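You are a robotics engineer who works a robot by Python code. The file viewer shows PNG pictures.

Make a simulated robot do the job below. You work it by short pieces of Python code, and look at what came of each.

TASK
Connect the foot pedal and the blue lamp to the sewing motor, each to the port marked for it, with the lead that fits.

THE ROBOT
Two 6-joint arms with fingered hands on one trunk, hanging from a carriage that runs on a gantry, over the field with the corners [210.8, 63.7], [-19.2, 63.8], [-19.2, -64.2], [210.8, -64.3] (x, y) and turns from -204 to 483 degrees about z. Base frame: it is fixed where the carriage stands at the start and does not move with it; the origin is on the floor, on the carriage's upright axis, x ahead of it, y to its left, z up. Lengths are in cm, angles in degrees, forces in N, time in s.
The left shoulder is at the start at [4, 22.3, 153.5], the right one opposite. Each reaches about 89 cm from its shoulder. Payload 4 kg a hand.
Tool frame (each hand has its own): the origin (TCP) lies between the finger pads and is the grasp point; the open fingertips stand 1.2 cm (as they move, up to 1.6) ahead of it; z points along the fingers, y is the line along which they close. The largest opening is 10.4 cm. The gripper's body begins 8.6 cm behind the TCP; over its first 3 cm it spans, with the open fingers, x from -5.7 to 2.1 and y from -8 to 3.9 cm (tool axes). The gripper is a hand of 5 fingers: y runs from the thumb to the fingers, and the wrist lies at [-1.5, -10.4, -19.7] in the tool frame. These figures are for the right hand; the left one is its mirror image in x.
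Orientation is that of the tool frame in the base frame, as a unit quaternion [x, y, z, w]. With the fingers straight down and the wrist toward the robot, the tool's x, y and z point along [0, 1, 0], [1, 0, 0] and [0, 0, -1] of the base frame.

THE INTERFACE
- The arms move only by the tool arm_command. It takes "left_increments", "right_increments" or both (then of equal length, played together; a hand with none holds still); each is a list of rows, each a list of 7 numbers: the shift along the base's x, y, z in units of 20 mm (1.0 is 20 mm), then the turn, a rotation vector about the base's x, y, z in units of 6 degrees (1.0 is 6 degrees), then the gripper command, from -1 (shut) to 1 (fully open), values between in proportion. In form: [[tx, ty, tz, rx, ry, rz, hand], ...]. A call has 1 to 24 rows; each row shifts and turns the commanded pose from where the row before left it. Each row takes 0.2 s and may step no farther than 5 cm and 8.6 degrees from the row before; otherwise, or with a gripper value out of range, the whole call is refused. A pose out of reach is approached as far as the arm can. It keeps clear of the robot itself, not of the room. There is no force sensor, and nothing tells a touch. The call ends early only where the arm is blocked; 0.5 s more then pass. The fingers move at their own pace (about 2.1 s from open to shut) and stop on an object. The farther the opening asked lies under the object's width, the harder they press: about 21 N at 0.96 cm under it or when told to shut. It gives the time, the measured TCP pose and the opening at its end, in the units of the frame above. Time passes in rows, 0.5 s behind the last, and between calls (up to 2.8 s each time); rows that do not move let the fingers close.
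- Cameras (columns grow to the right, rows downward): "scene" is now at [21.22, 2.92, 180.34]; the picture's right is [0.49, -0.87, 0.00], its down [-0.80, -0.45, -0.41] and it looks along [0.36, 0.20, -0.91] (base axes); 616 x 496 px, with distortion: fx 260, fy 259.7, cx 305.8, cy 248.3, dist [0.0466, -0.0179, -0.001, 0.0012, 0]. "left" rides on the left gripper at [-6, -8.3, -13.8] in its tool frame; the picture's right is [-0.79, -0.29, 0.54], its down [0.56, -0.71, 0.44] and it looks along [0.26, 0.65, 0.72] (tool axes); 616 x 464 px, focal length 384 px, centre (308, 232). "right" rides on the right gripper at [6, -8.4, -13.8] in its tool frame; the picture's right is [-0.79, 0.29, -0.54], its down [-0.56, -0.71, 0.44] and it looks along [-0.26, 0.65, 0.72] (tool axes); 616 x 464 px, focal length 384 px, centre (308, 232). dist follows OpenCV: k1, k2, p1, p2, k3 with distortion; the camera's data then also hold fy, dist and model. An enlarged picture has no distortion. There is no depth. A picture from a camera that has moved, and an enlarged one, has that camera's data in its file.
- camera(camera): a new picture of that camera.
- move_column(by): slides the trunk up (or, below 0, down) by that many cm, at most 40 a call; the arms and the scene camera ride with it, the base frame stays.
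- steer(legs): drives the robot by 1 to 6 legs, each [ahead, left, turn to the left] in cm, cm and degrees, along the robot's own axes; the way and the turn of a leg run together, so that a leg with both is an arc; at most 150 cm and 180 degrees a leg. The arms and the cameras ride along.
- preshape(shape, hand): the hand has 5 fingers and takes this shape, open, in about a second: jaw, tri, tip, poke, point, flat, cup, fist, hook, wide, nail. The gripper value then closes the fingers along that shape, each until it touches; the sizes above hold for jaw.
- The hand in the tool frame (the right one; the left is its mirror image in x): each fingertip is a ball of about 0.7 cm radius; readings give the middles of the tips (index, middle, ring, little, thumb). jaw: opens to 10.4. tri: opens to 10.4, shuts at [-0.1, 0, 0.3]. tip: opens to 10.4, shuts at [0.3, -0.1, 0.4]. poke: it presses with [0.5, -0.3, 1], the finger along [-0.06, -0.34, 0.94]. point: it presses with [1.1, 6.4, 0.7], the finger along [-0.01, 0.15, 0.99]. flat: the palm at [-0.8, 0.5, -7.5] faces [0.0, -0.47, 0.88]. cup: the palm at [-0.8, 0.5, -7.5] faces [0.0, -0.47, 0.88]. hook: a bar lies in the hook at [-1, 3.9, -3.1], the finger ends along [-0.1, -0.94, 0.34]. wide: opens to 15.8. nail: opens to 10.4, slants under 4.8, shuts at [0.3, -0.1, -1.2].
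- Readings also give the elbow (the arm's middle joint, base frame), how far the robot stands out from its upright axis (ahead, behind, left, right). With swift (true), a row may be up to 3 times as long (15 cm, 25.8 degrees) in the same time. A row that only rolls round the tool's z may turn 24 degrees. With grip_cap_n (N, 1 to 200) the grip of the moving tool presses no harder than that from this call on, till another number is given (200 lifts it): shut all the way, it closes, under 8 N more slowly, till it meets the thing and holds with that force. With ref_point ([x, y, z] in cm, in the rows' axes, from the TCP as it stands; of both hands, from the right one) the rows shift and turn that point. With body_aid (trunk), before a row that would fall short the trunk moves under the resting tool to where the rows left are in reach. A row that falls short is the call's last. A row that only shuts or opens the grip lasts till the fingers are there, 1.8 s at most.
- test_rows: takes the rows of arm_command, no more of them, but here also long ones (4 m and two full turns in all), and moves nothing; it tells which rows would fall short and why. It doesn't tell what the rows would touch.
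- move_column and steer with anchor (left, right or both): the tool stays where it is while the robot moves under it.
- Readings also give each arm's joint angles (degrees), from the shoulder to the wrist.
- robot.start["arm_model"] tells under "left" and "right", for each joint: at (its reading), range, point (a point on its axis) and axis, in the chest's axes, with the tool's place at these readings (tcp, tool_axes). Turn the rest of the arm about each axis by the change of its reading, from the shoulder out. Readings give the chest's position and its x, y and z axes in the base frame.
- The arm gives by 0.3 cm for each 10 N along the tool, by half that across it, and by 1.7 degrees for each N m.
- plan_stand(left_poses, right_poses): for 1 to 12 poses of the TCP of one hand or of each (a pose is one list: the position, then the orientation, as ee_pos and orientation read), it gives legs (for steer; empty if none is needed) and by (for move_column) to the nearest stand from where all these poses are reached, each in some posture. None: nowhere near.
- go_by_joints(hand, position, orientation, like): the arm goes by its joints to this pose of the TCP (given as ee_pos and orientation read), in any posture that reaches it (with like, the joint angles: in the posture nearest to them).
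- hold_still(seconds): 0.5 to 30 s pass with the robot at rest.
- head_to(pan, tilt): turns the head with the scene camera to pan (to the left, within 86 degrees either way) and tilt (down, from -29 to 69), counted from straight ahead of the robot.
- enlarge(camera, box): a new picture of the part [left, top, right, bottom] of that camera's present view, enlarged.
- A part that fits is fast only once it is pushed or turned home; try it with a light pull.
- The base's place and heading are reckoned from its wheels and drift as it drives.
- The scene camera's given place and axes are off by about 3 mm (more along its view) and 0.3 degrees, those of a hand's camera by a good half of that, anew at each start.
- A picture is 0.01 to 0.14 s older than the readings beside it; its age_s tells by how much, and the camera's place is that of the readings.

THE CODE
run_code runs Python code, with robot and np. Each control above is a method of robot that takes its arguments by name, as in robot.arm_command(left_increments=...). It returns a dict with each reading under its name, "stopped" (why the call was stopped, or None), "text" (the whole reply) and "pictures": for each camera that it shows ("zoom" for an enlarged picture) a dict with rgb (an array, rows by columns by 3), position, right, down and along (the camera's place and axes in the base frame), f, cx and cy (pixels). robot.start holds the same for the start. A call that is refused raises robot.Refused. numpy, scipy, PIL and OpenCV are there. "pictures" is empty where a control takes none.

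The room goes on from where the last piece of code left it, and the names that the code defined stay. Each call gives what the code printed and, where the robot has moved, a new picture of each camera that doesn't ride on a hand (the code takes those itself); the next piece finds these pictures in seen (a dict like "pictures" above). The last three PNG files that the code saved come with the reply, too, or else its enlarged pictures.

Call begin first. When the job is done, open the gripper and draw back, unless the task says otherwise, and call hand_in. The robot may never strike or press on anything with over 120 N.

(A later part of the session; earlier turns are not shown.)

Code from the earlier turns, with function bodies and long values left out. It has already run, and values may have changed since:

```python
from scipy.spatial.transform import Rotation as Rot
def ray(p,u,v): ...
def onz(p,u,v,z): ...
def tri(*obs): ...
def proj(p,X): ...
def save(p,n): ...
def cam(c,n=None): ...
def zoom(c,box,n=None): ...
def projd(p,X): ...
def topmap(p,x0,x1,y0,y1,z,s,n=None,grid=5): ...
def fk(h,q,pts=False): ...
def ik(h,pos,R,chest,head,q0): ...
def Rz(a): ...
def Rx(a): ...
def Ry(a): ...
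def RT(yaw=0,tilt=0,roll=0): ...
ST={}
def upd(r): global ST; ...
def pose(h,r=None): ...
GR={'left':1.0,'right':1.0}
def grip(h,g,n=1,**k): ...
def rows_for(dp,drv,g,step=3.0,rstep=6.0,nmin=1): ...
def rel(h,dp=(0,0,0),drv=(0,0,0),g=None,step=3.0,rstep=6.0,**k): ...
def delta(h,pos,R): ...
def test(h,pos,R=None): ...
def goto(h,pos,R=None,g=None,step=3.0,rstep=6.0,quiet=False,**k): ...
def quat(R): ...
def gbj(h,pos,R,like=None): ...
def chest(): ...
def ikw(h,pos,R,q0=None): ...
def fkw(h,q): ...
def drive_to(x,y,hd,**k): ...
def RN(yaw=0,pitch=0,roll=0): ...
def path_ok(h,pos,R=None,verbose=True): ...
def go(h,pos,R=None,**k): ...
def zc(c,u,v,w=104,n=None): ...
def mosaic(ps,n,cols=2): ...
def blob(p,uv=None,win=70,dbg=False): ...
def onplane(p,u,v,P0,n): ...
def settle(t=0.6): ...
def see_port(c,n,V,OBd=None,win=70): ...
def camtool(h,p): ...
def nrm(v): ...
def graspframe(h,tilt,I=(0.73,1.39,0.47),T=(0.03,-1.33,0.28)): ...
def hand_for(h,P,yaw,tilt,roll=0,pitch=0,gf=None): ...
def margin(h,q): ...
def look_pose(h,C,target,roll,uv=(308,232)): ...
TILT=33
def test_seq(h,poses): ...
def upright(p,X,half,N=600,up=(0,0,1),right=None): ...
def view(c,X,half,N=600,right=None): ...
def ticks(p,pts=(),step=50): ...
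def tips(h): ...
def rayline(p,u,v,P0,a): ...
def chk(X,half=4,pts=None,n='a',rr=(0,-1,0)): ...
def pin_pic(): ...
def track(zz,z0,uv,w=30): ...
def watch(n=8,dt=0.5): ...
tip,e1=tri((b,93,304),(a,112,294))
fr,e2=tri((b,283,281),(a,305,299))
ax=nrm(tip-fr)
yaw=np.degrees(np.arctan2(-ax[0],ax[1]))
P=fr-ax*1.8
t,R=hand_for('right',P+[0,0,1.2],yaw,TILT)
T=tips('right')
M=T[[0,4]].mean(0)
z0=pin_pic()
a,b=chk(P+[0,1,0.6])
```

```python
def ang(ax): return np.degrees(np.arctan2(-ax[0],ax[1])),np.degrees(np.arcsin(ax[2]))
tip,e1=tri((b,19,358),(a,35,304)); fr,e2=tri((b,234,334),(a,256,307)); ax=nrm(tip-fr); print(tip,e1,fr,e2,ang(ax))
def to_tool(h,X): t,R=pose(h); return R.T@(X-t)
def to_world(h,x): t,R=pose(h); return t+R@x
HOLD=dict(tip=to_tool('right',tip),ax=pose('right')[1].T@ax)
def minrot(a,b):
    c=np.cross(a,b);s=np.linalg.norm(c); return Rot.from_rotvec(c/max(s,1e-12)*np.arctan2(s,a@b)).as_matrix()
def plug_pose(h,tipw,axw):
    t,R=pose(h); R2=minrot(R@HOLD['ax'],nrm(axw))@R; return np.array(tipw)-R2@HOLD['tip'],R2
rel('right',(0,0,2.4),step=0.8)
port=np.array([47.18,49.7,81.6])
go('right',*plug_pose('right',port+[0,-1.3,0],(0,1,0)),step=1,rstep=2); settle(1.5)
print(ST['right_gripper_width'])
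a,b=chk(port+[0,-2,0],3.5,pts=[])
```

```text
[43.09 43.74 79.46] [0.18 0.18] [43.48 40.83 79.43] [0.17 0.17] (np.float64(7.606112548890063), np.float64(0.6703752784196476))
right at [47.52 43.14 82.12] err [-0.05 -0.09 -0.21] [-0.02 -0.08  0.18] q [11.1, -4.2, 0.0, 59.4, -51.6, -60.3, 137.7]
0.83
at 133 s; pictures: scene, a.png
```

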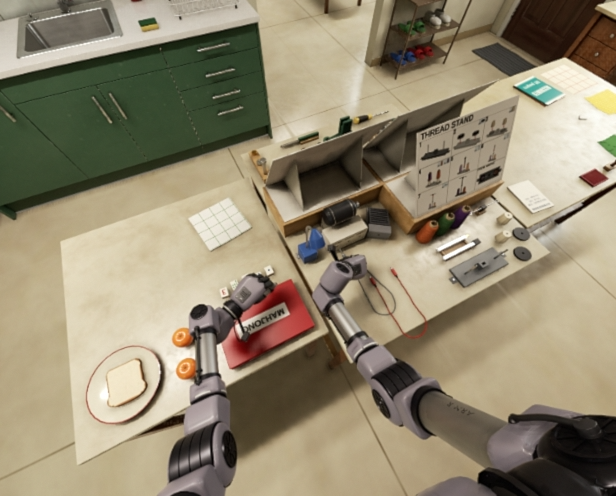

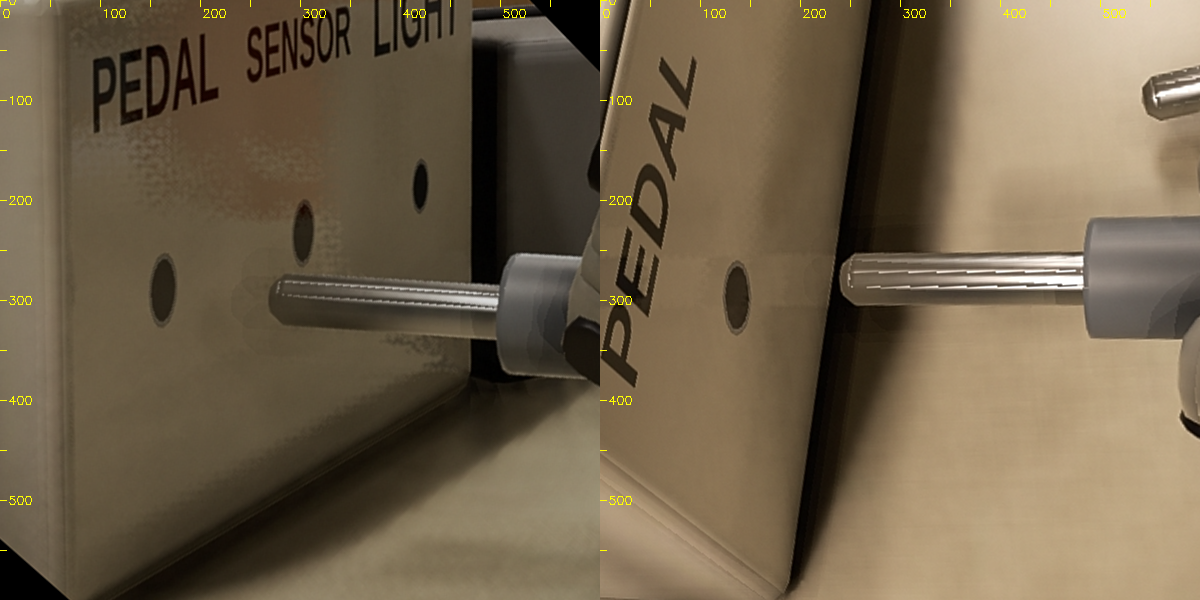

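```python
def meas(a,b,port_uv,tip_uv,fr_uv,n=(0,1,0)):
    n=nrm(n); e1=np.cross(n,[0,0,1])
    po,r0=tri((a,*port_uv[0]),(b,*port_uv[1])); ti,r1=tri((a,*tip_uv[0]),(b,*tip_uv[1])); f_,r2=tri((a,*fr_uv[0]),(b,*fr_uv[1]))
    ax=nrm(ti-f_); d=po-ti
    print('port',po,'tip',ti,'res',r0[0].round(2),r1[0].round(2),r2[0].round(2),'len',np.linalg.norm(ti-f_).round(2),'| to go: right %.3f ahead %.3f up %.3f'%(d@e1,d@n,d[2]),'yaw,pitch',np.round(ang(ax),1))
    return po,ti,ax
port,tip,ax=meas(a,b,[(163,290),(137,298)],[(272,299),(243,279)],[(512,315),(493,278)])
HOLD=dict(tip=to_tool('right',tip),ax=pose('right')[1].T@ax)
go('right',*plug_pose('right',port+[0,-0.35,0],(0,1,0)),step=0.4,rstep=1); settle(1.0)
print(ST['right_gripper_width'])
a,b=chk(port+[0,-1.4,0],2.5,pts=[])
```

```text
port [47.21 49.58 81.65] tip [47.5  48.31 81.56] res 0.14 0.14 0.12 len 2.96 | to go: right -0.291 ahead 1.267 up 0.092 yaw,pitch [0.5 0.9]
right at [47.23 44.11 82.24] err [-0.07 -0.05  0.06] [-0.02 -0.15 -0.08] q [13.5, -4.6, 0.0, 56.9, -51.6, -61.3, 137.6]
0.83
at 135 s; pictures: scene, a.png
```

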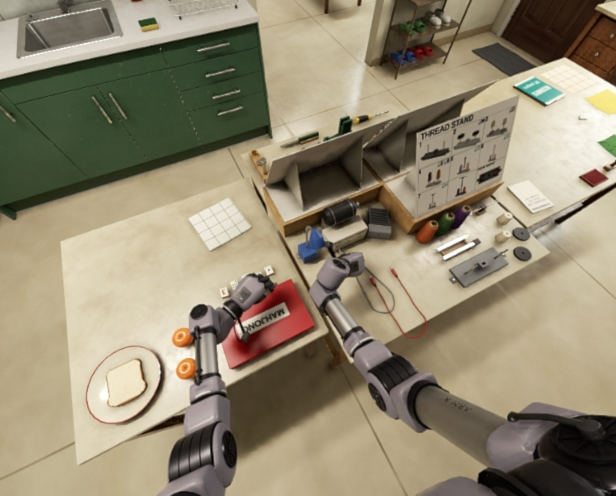

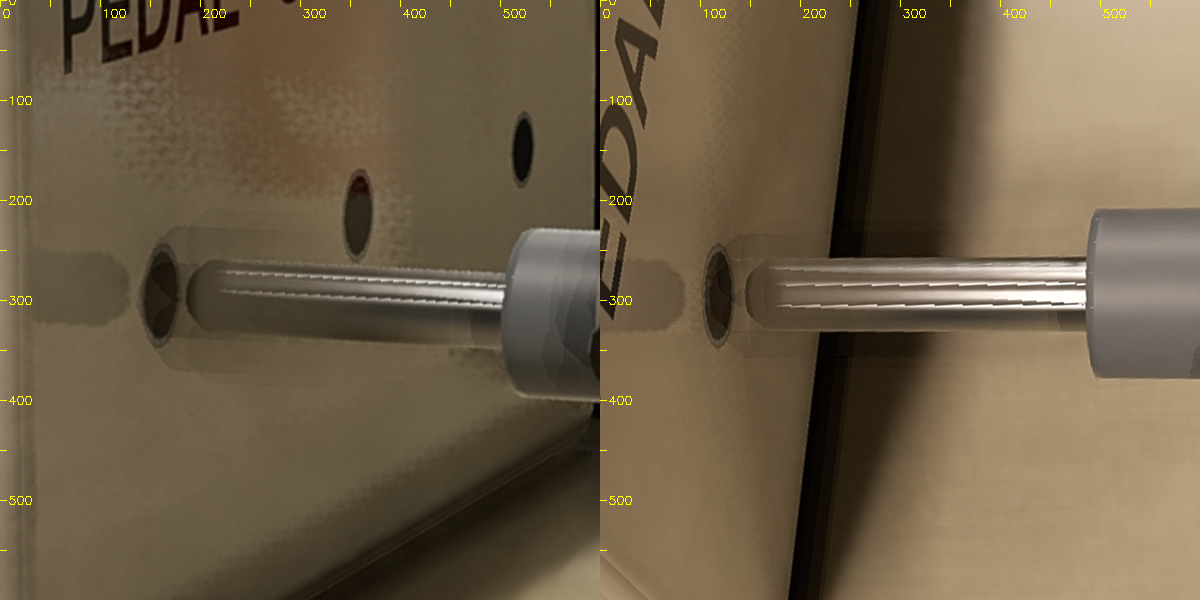

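```python
port,tip,ax=meas(a,b,[(162,295),(119,296)],[(192,297),(150,295)],[(523,312),(497,293)])
p_pre=pose('right')[0]
rel('right',(0,1.3,0),step=0.25); settle(0.5); print(pose('right')[0]-p_pre,ST['right_gripper_width'])
a,b=chk(port+[0,-1.8,0],3,pts=[])
```

```text
port [47.3  49.62 81.62] tip [47.31 49.35 81.62] res 0.16 0.15 0.13 len 2.94 | to go: right -0.012 ahead 0.270 up 0.006 yaw,pitch [ 0.2 -0.3]
[0.07 1.23 0.06] 0.83
at 137 s; pictures: scene, a.png
```

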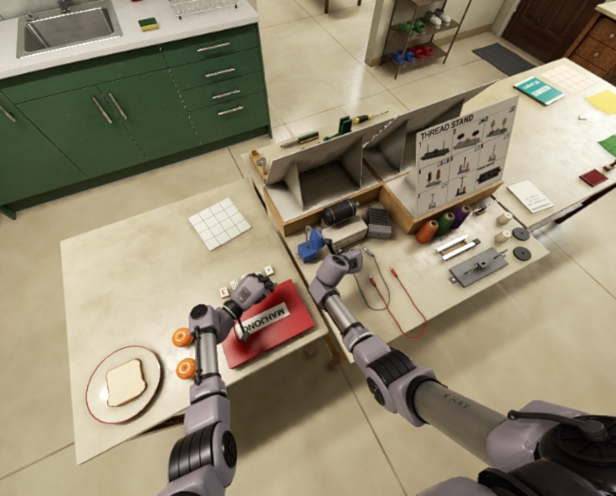

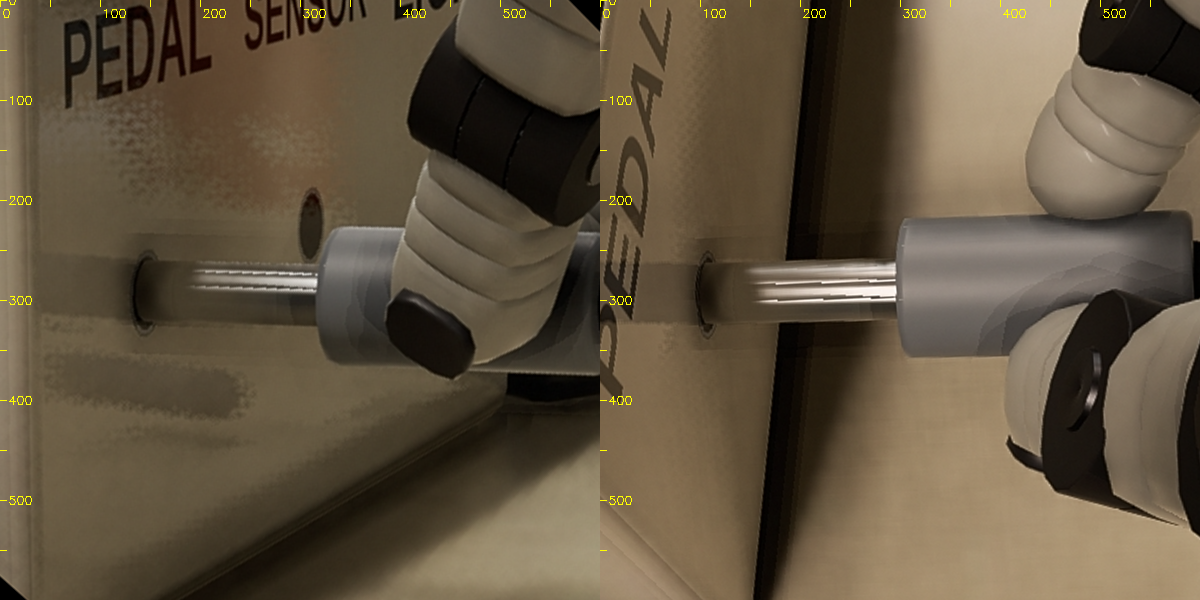

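```python
ims=[]
for d in [1.0,0.6,0.45]:
    rel('right',(0,d,0),step=0.25); settle(0.5); print(pose('right')[0]-p_pre,ST['right_gripper_width'],ST['right_fingertips'][0],ST['right_fingertips'][4])
    a,b=chk(port+[0,-1.8,0],3,N_:=None) if False else (view('left',port+[0,-1.8,0],3,400),view('right',port+[0,-1.8,0],3,400,right=(0,-1,0)))
    ims+=[ticks(a),ticks(b)]
mosaic(ims[0::2]+ims[1::2],'a',3)
```

```text
[0.17 2.21 0.18] 0.71 [0.61, 0.56, 0.34] [-0.08, -1.1, 0.14]
[0.25 2.64 0.14] 0.65 [0.58, 0.52, 0.33] [-0.08, -1.1, 0.2]
[ 0.1   3.22 -0.01] 0.67 [0.61, 0.64, 0.22] [-0.03, -0.98, 0.31]
at 142 s; pictures: scene, a.png
```

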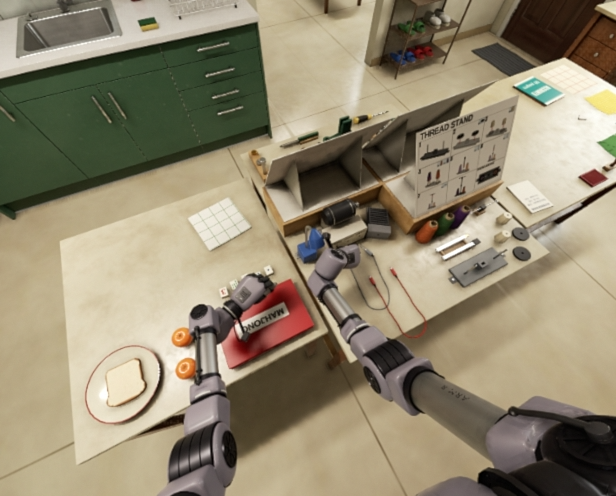

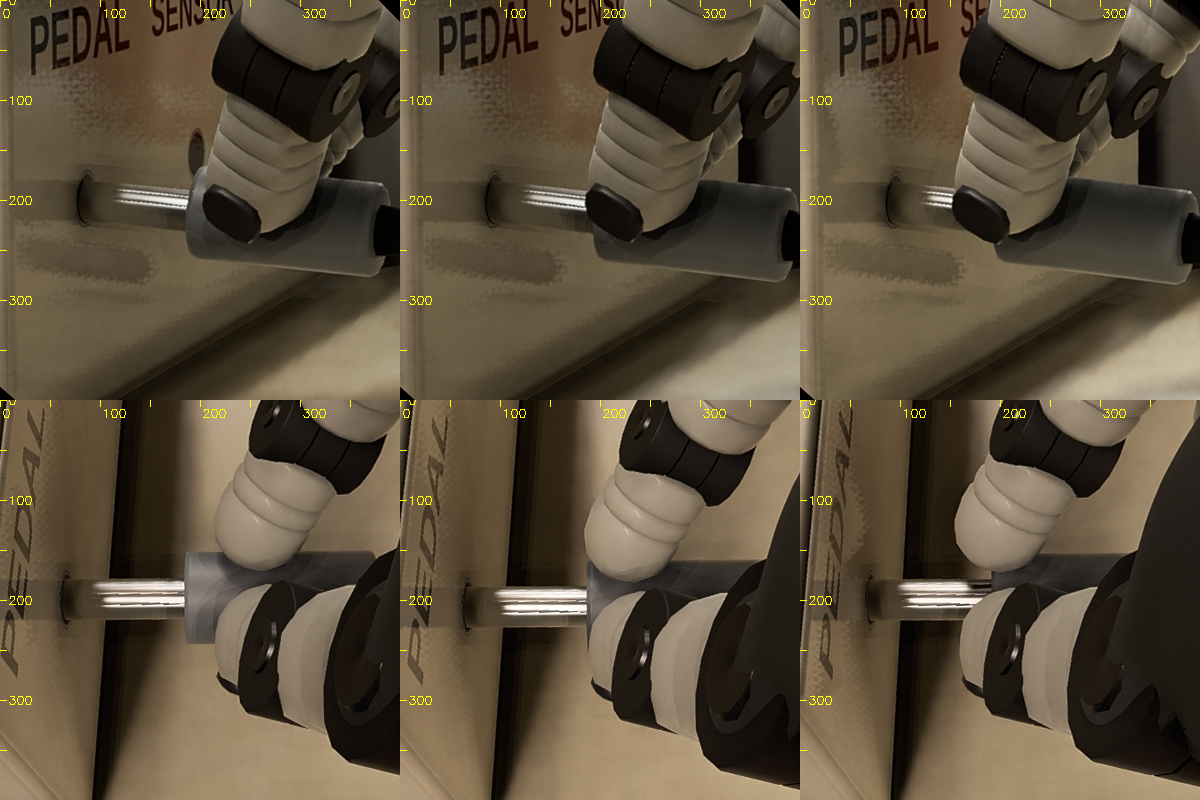

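```python
grip('right',-0.5,2); settle(); print(ST['right_gripper_width'],pose('right')[0]-p_pre)
rel('right',(0,-2.2,0),step=0.6); settle(); T=tips('right'); print(T[[0,4]])
a,b=chk(port+[0,-2.8,0],3.5)
```

```text
2.71 [0.31 3.26 0.06]
[[49.51 45.44 82.03]
 [45.34 45.86 82.15]]
at 146 s; pictures: scene, a.png
```

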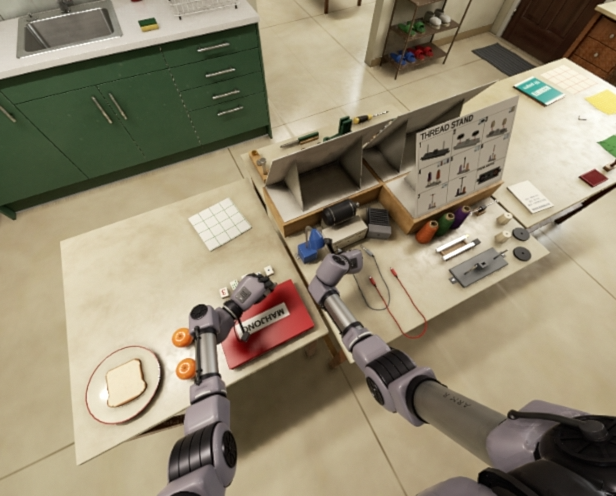

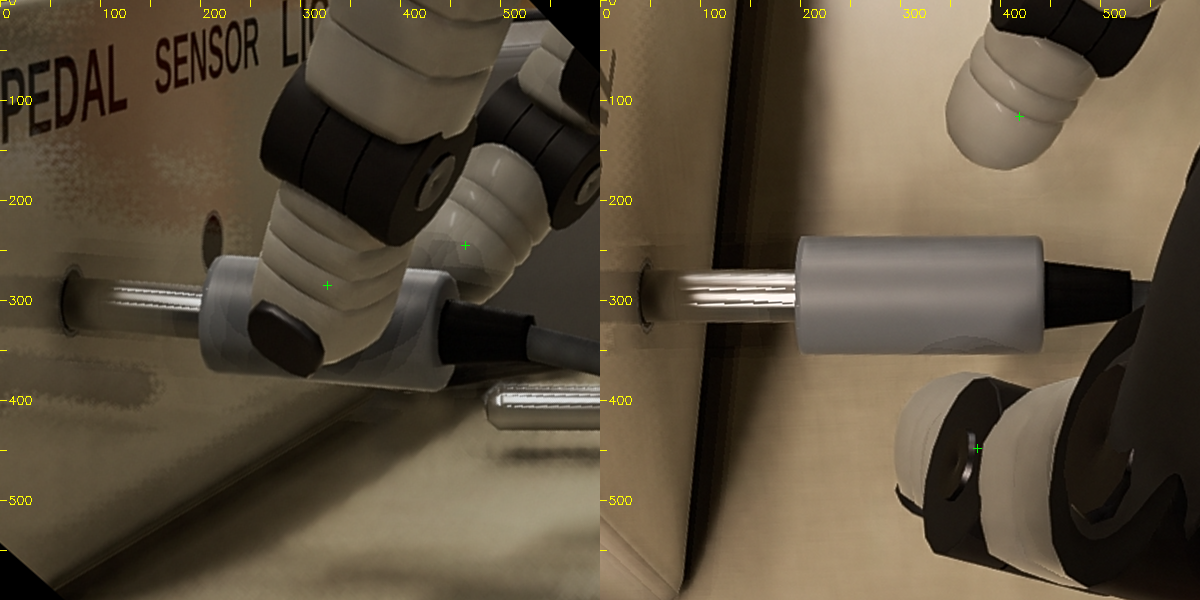

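```python
def two(X,half=3,N=400,rr=(0,-1,0),pts=()):
    return [ticks(view('left',X,half,N),pts),ticks(view('right',X,half,N,right=rr),pts)]
def show(ims,n='a'): mosaic(ims[0::2]+ims[1::2],n,len(ims)//2)
def info(h='right'): print(pose(h)[0],'w',ST[h+'_gripper_width'],ST[h+'_fingertips'][0],ST[h+'_fingertips'][4],tips(h)[[0,4]].mean(0))
rel('right',(-0.12,0,-0.55),step=0.4); grip('right',-1,3); settle(); info()
X=port+[0,-2.4,0]; ims=two(X,3.3)
rel('right',(0,0.4,0),step=0.2); settle(0.5); info(); ims+=two(X,3.3)
rel('right',(0,0.4,0),step=0.2); settle(0.5); info(); ims+=two(X,3.3)
show(ims)
```

```text
[47.45 45.28 81.67] w 0.79 [0.63, 0.8, 0.37] [-0.11, -1.27, 0.16] [47.3  45.69 81.61]
[47.44 45.31 81.63] w 0.79 [0.63, 0.8, 0.37] [-0.19, -1.17, 0.17] [47.33 45.68 81.54]
[47.46 45.36 81.72] w 0.8 [0.63, 0.8, 0.37] [-0.19, -1.17, 0.17] [47.35 45.73 81.63]
at 152 s; pictures: scene, a.png
```

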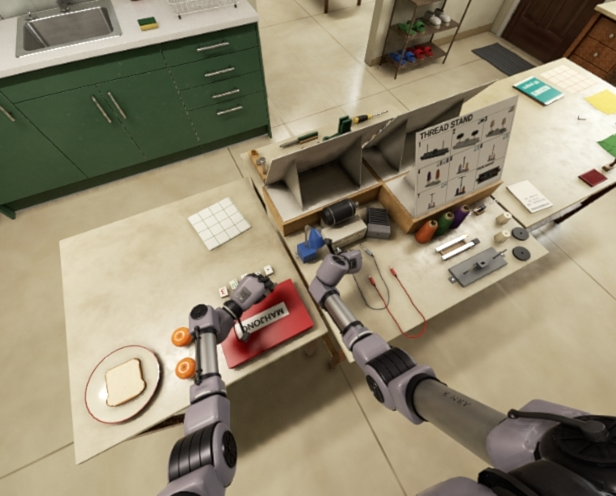

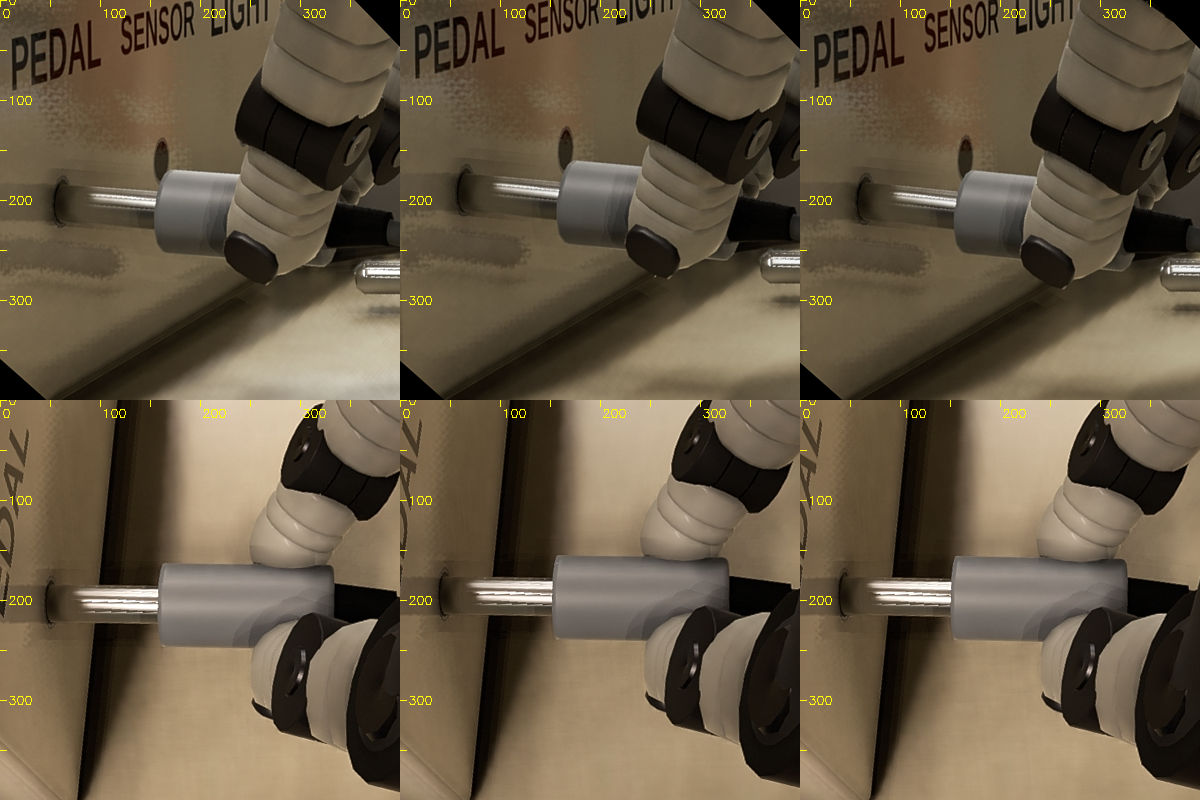

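```python
print(ST['text'])
ims=[]
for i in range(3):
    rel('right',(0,0,0.1)); settle(0.5); info(); ims+=two(X,3.3)
show(ims)
```

```text
clock: 151.8
left_ee_pos: [19.1, 45.73, 85.66]
left_orientation: [0.526, 0.753, 0.363, 0.157]
left_gripper_width: 0.0
left_shape: fist
left_fingertips: [[-0.74, -0.59, -5.77], [1.01, -0.68, -5.85], [2.53, -1.02, -6.35], [4.18, -1.13, -6.62], [-1.96, 1.85, -1.99]]
left_joint angles: [22.2, -8.1, 0.0, 50.3, 84.7, -57.7, -114.5]
left_elbow: [-4.8, 11.47, 110.19]
right_ee_pos: [47.46, 45.36, 81.72]
right_orientation: [0.766, 0.579, 0.184, -0.209]
right_gripper_width: 0.8
right_shape: tip
right_fingertips: [[0.63, 0.8, 0.37], [-1.09, -0.17, -5.9], [-2.69, -0.37, -6.64], [-4.37, -0.82, -7.04], [-0.19, -1.17, 0.17]]
right_joint angles: [15.9, -4.0, 0.0, 53.1, -50.2, -59.0, 138.8]
right_elbow: [32.17, 7.05, 108.28]
trunk travel left (down, up): [-57.8, 22.2]
robot x, y, heading: [12.04, -8.66, 88.7]
stands out: [58.4, 9.4, 28.5, 37.7]
chest position: [12.32, -8.96, 140.6]
chest axes: [[0.0264, 0.9996, -0.0015], [-0.9996, 0.0264, -0.0012], [-0.0012, 0.0015, 1.0]]
head pan, tilt: [-25.1, 61.9]
[47.48 45.34 81.72] w 0.75 [0.63, 0.8, 0.37] [-0.14, -1.22, 0.21] [47.35 45.74 81.62]
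[47.51 45.34 81.76] w 0.75 [0.63, 0.8, 0.37] [-0.14, -1.22, 0.21] [47.38 45.74 81.66]
[47.49 45.91 81.95] w 0.75 [0.63, 0.8, 0.37] [-0.21, -1.18, 0.19] [47.37 46.28 81.84]
at 155 s; pictures: scene, a.png
```

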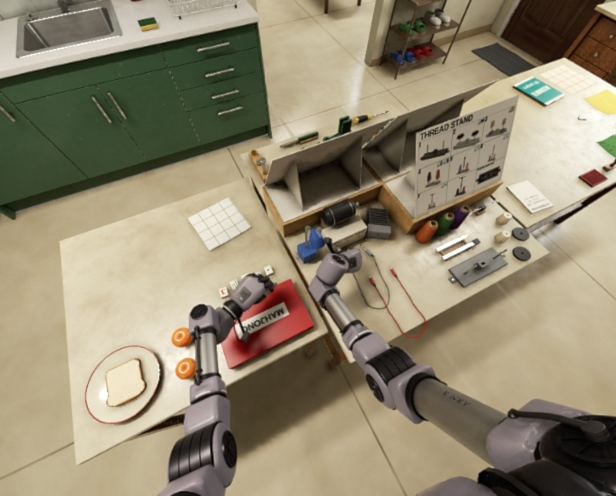

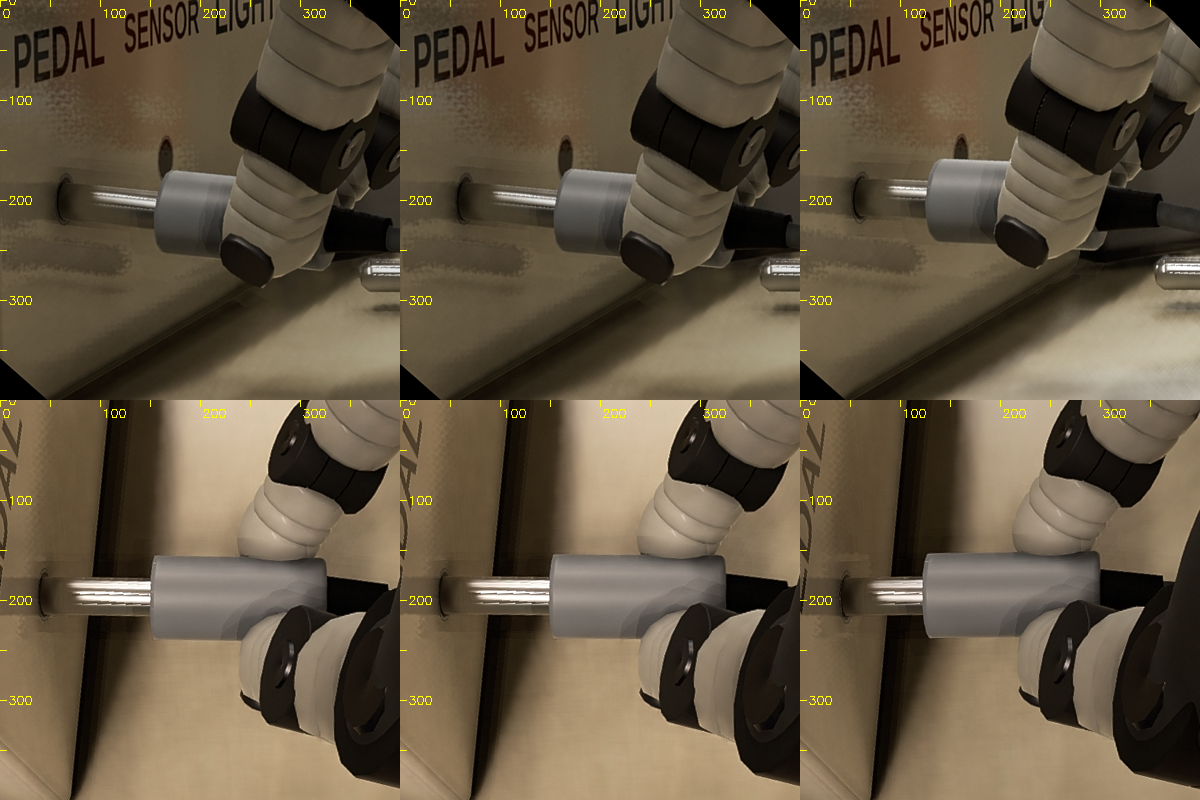

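```python
ims=[]
for i in range(3):
    rel('right',(0,0.4,0),step=0.2); settle(0.5); info(); ims+=two(X,3.3)
show(ims)
```

```text
[47.47 46.02 81.92] w 0.74 [0.63, 0.8, 0.37] [-0.21, -1.18, 0.19] [47.35 46.39 81.81]
[47.54 46.11 81.91] w 0.74 [0.63, 0.8, 0.37] [-0.3, -1.17, 0.22] [47.42 46.45 81.77]
[47.54 46.37 81.77] w 0.74 [0.63, 0.8, 0.37] [-0.35, -1.15, 0.25] [47.42 46.69 81.6 ]
at 158 s; pictures: scene, a.png
```

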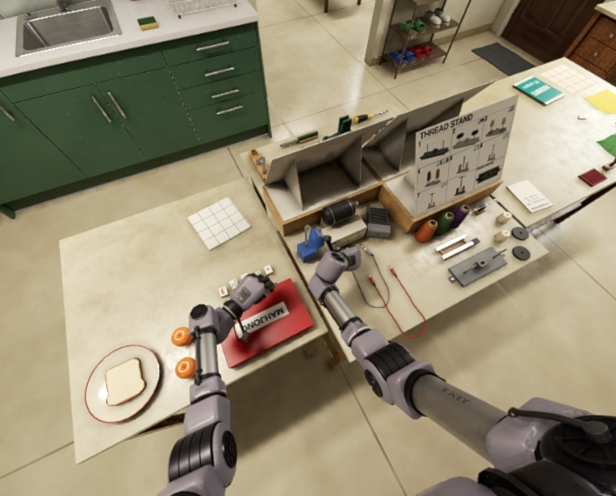

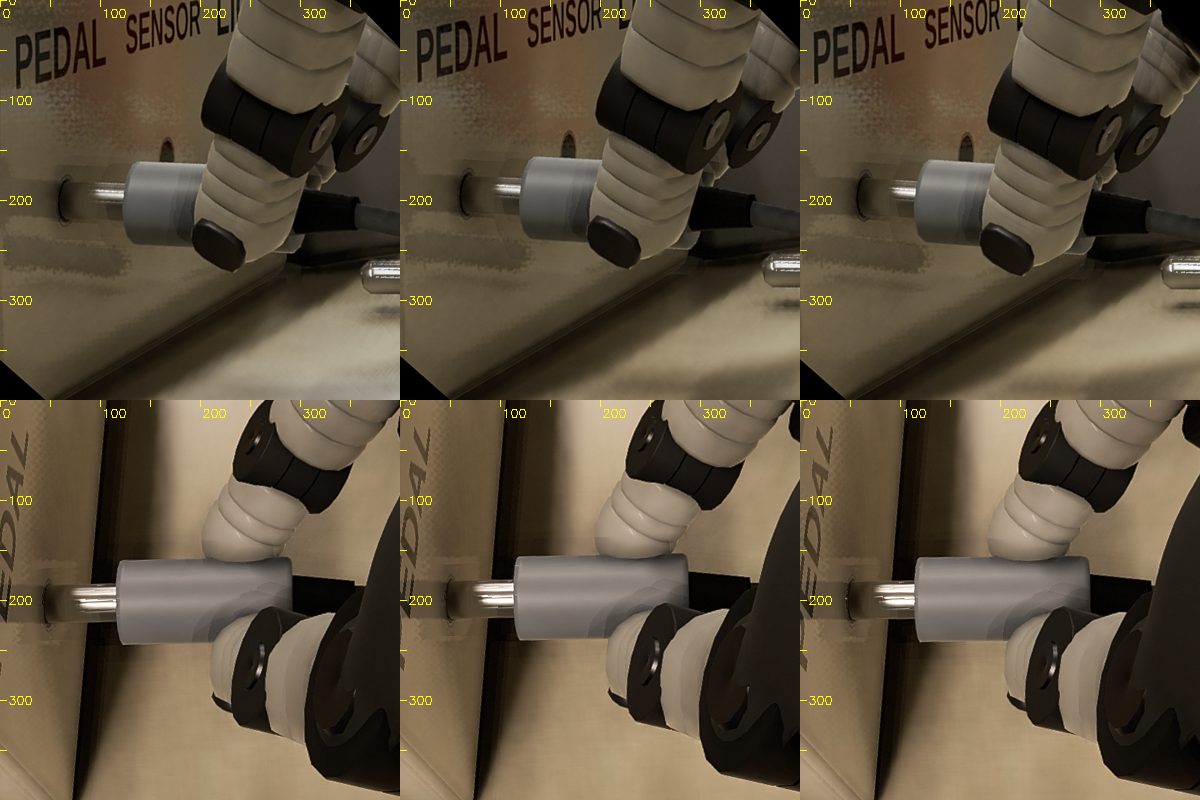

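```python
ims=[]
for d in [(-0.1,-0.1,0),(-0.1,0,0),(-0.1,0,0)]:
    y0=pose('right')[0][1]
    rel('right',d); settle(0.5); info(); ims+=two(X,3.3)
    if pose('right')[0][1]-y0>0.3: break
show(ims)
```

```text
[47.51 46.37 81.75] w 0.74 [0.63, 0.8, 0.37] [-0.35, -1.15, 0.25] [47.39 46.69 81.58]
[47.44 46.33 81.71] w 0.74 [0.63, 0.8, 0.37] [-0.35, -1.15, 0.25] [47.32 46.65 81.54]
[47.44 46.33 81.71] w 0.74 [0.63, 0.8, 0.37] [-0.35, -1.15, 0.25] [47.32 46.65 81.54]
at 161 s; pictures: scene, a.png
```

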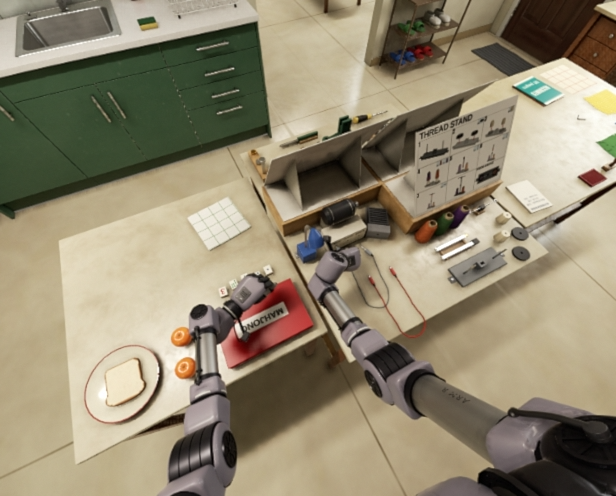

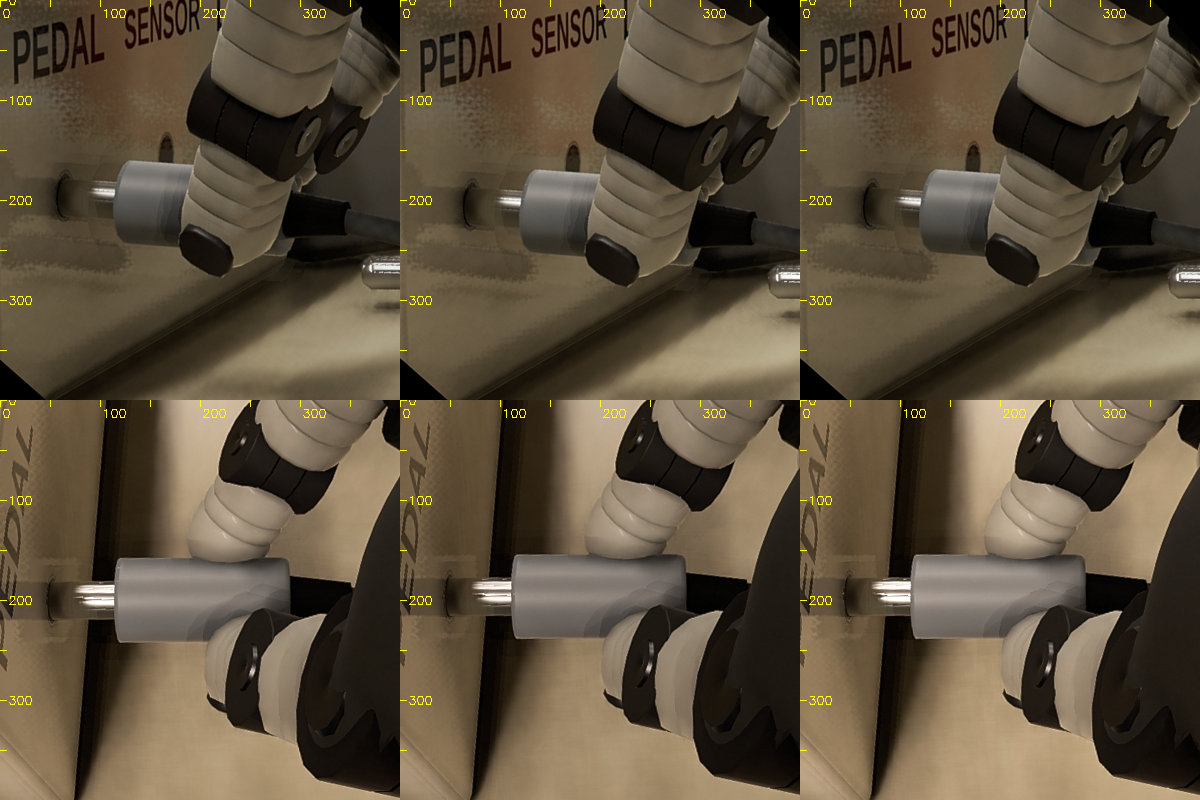

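```python
ims=[]
for d in [(0.15,0,0),(0,0,0.12),(0,0,0.12),(0,0,0.12)]:
    y0=pose('right')[0][1]
    rel('right',d); settle(0.5); info(); ims+=two(X,3.3)
    if pose('right')[0][1]-y0>0.3: break
show(ims)
```

```text
[47.45 46.35 81.72] w 0.74 [0.63, 0.8, 0.37] [-0.35, -1.15, 0.25] [47.33 46.67 81.55]
[47.45 46.34 81.76] w 0.74 [0.63, 0.8, 0.37] [-0.35, -1.15, 0.25] [47.33 46.66 81.59]
[47.44 46.3  82.03] w 0.73 [0.63, 0.8, 0.37] [-0.35, -1.15, 0.25] [47.32 46.62 81.86]
[47.45 46.43 82.05] w 0.73 [0.63, 0.8, 0.37] [-0.35, -1.15, 0.25] [47.33 46.75 81.88]
at 165 s; pictures: scene, a.png
```

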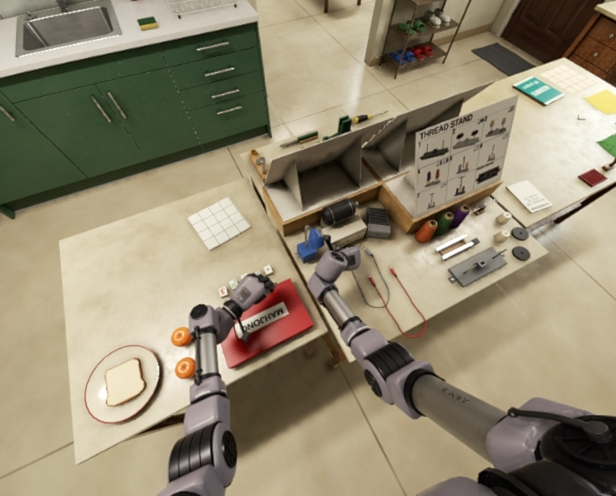

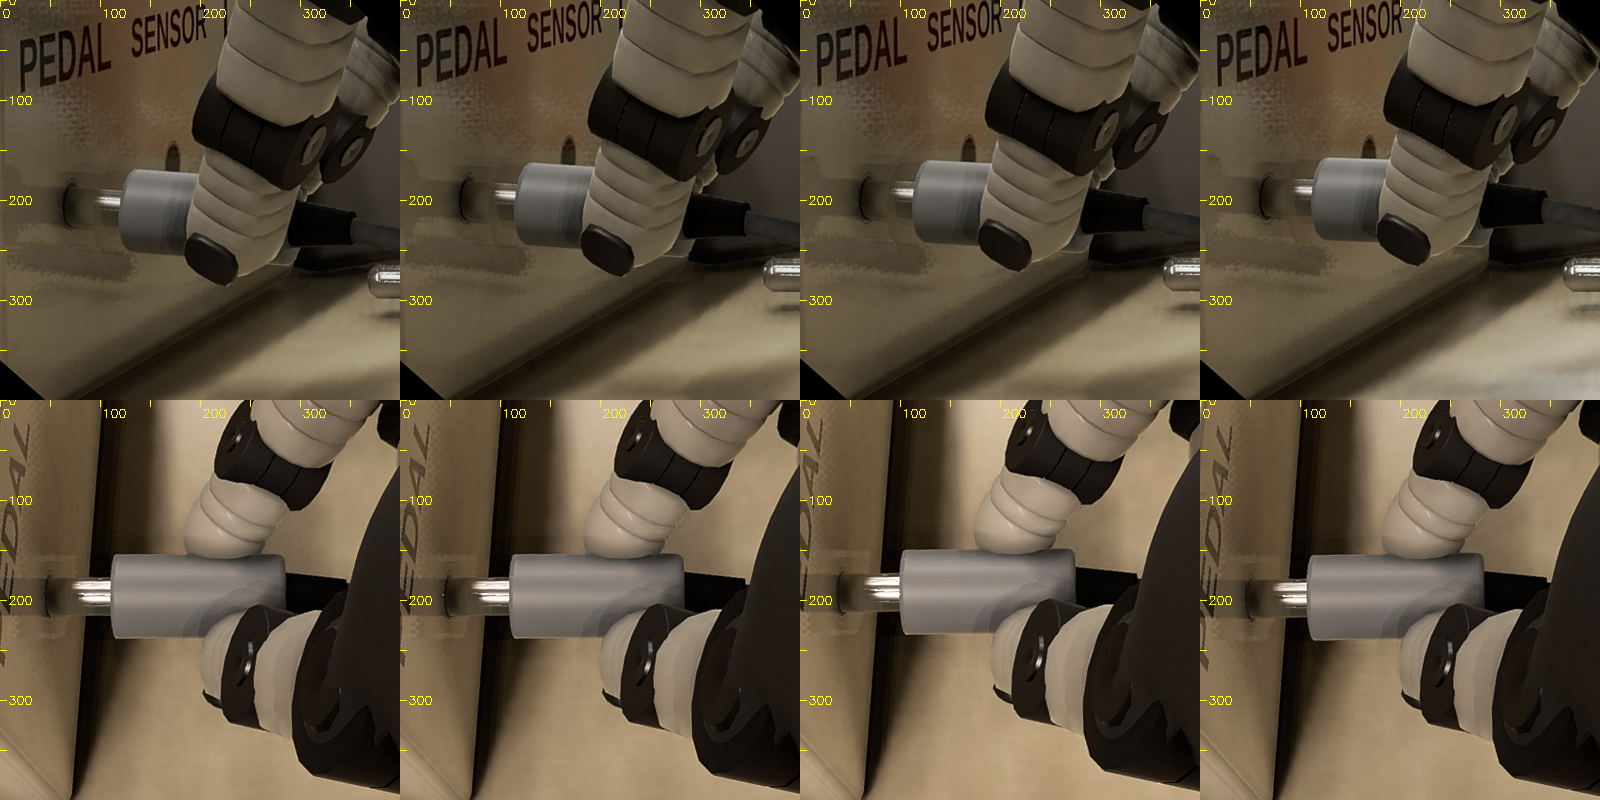

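```python
def wiggle(h,pts,n=(0,1,0),fwd=0.0,**k):
    n=nrm(n);e1=np.cross(n,[0,0,1]);e2=np.array([0,0,1.]);rows=[];prev=np.zeros(2)
    pts=list(pts)+[(0,0)]
    for p in pts:
        p=np.array(p,float);d=(p-prev)[0]*e1+(p-prev)[1]*e2+n*fwd/len(pts);prev=p
        rows.append(list(map(float,np.r_[d/2,0,0,0,GR[h]])))
    return upd(robot.arm_command(**{h+'_increments':rows},**k))
rel('right',(0,0,-0.16))
ims=[]
wiggle('right',[(0.15,0),(0.3,0),(0.45,0),(0.45,0),(0.3,0),(0.15,0)]); settle(0.5); info(); ims+=two(X,3.3)
wiggle('right',[(-0.15,0),(-0.3,0),(-0.45,0),(-0.45,0),(-0.3,0),(-0.15,0)]); settle(0.5); info(); ims+=two(X,3.3)
show(ims)
```

```text
[47.47 46.39 81.89] w 0.71 [0.58, 0.69, 0.34] [-0.35, -1.15, 0.25] [47.29 46.7  81.73]
[47.45 46.61 81.92] w 0.7 [0.53, 0.79, 0.39] [-0.35, -1.15, 0.25] [47.31 46.9  81.72]
at 170 s; pictures: scene, a.png
```

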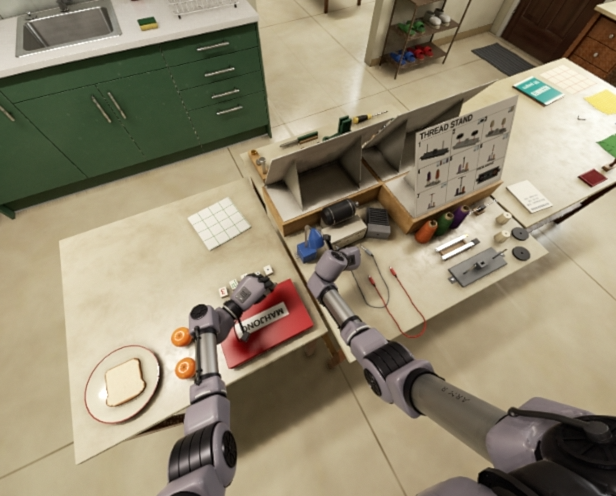

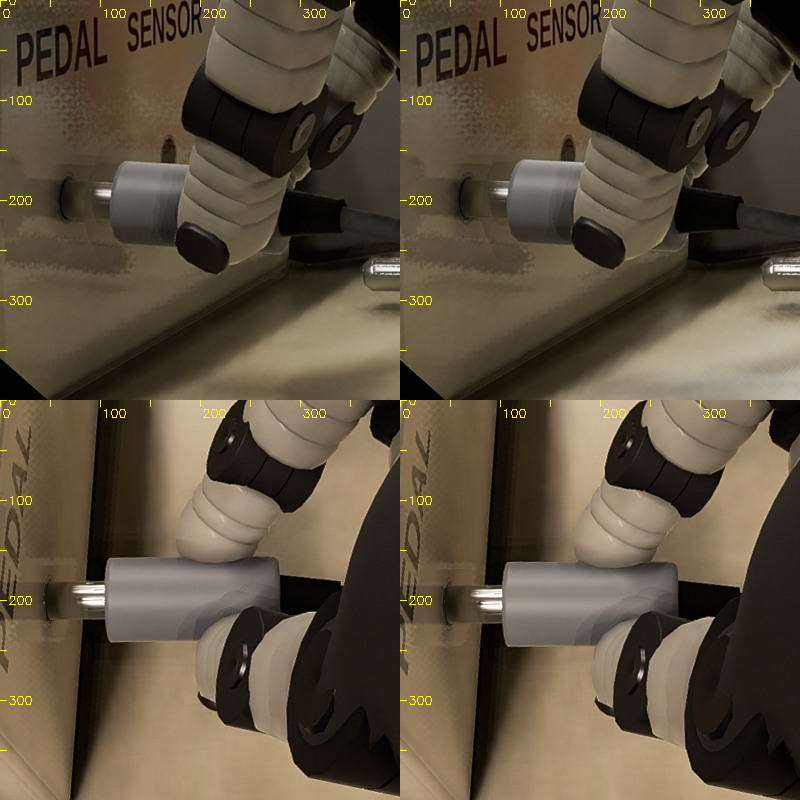

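```python
print(cam('right')['position'])
a=view('left',(38,45,94),10); b=view('scene',(40,46,92),14); c_=cam('right')
mosaic([ticks(a,[cam('right')['position']]),ticks(b,[cam('right')['position']]),c_],'a',3)
```

```text
[40.5  46.08 97.79]
at 170 s; pictures: a.png
```

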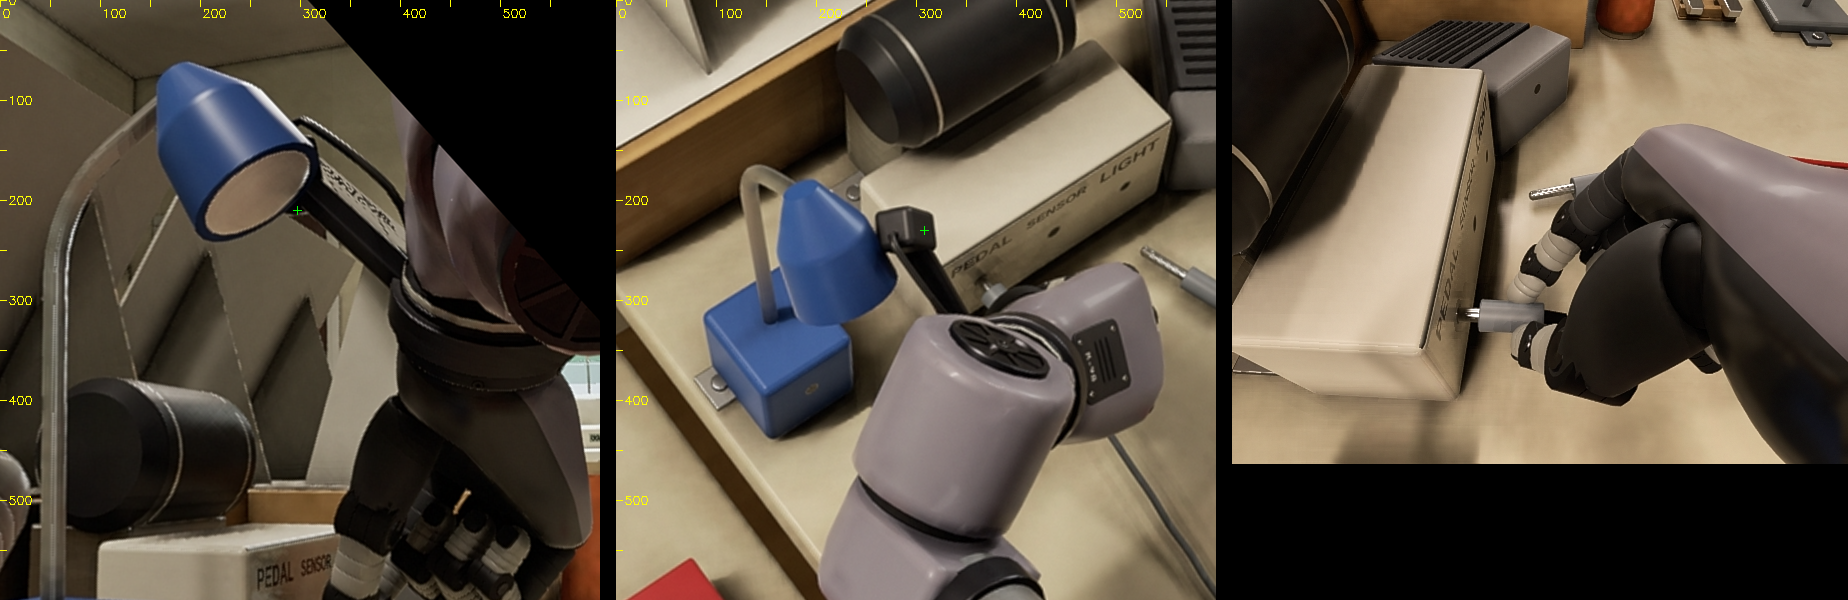

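```python
def twist(h,deg,P,n=(0,1,0),fwd=0.0,rstep=2.5):
    n=nrm(n); t,R=pose(h)
    return rel(h,n*fwd,n*deg,rstep=rstep,ref_point=[float(x) for x in (np.array(P)-t)])
twist('right',15,(47.3,46.9,81.65)); settle(0.5); info(); print(cam('right')['position'],ST['right_joint angles'])
ims=two(X,3.3,500); b=view('scene',(40,46,92),14,500)
mosaic(ims+[b],'a',3)
```

```text
[47.39 46.48 82.01] w 0.7 [0.53, 0.79, 0.39] [-0.35, -1.15, 0.25] [47.21 46.76 81.83]
[44.   46.56 98.87] [18.1, -1.1, 0.0, 57.8, -30.2, -62.3, 128.3]
at 172 s; pictures: scene, a.png
```

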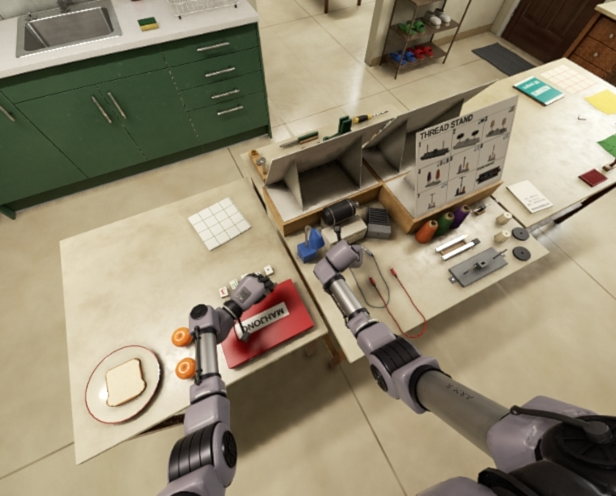

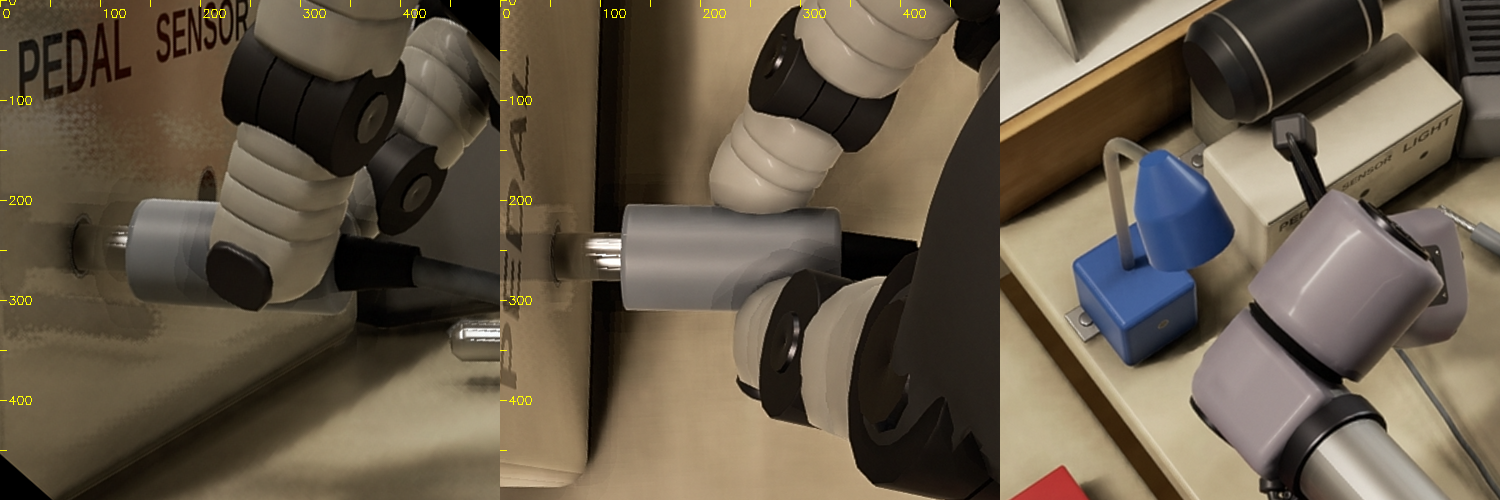

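```python
ims=[]
for i in range(3):
    rel('right',(0,0.3,0),step=0.15); settle(0.5); info(); print(ST['chest position'],ST['chest axes'][2]); ims+=two(X,3.3)
show(ims)
```

```text
[47.51 46.68 81.88] w 0.7 [0.53, 0.79, 0.39] [-0.35, -1.15, 0.25] [47.33 46.96 81.7 ]
[12.2, -8.98, 140.46] [-0.0009, 0.0016, 1.0]
[47.61 46.77 81.78] w 0.7 [0.53, 0.79, 0.39] [-0.49, -1.23, 0.14] [47.38 46.98 81.63]
[12.11, -9.12, 140.51] [-0.0008, 0.0018, 1.0]
[47.52 47.09 81.84] w 0.7 [0.53, 0.79, 0.39] [-0.49, -1.23, 0.14] [47.29 47.3  81.69]
[12.11, -9.11, 140.51] [-0.0009, 0.0017, 1.0]
at 175 s; pictures: scene, a.png
```

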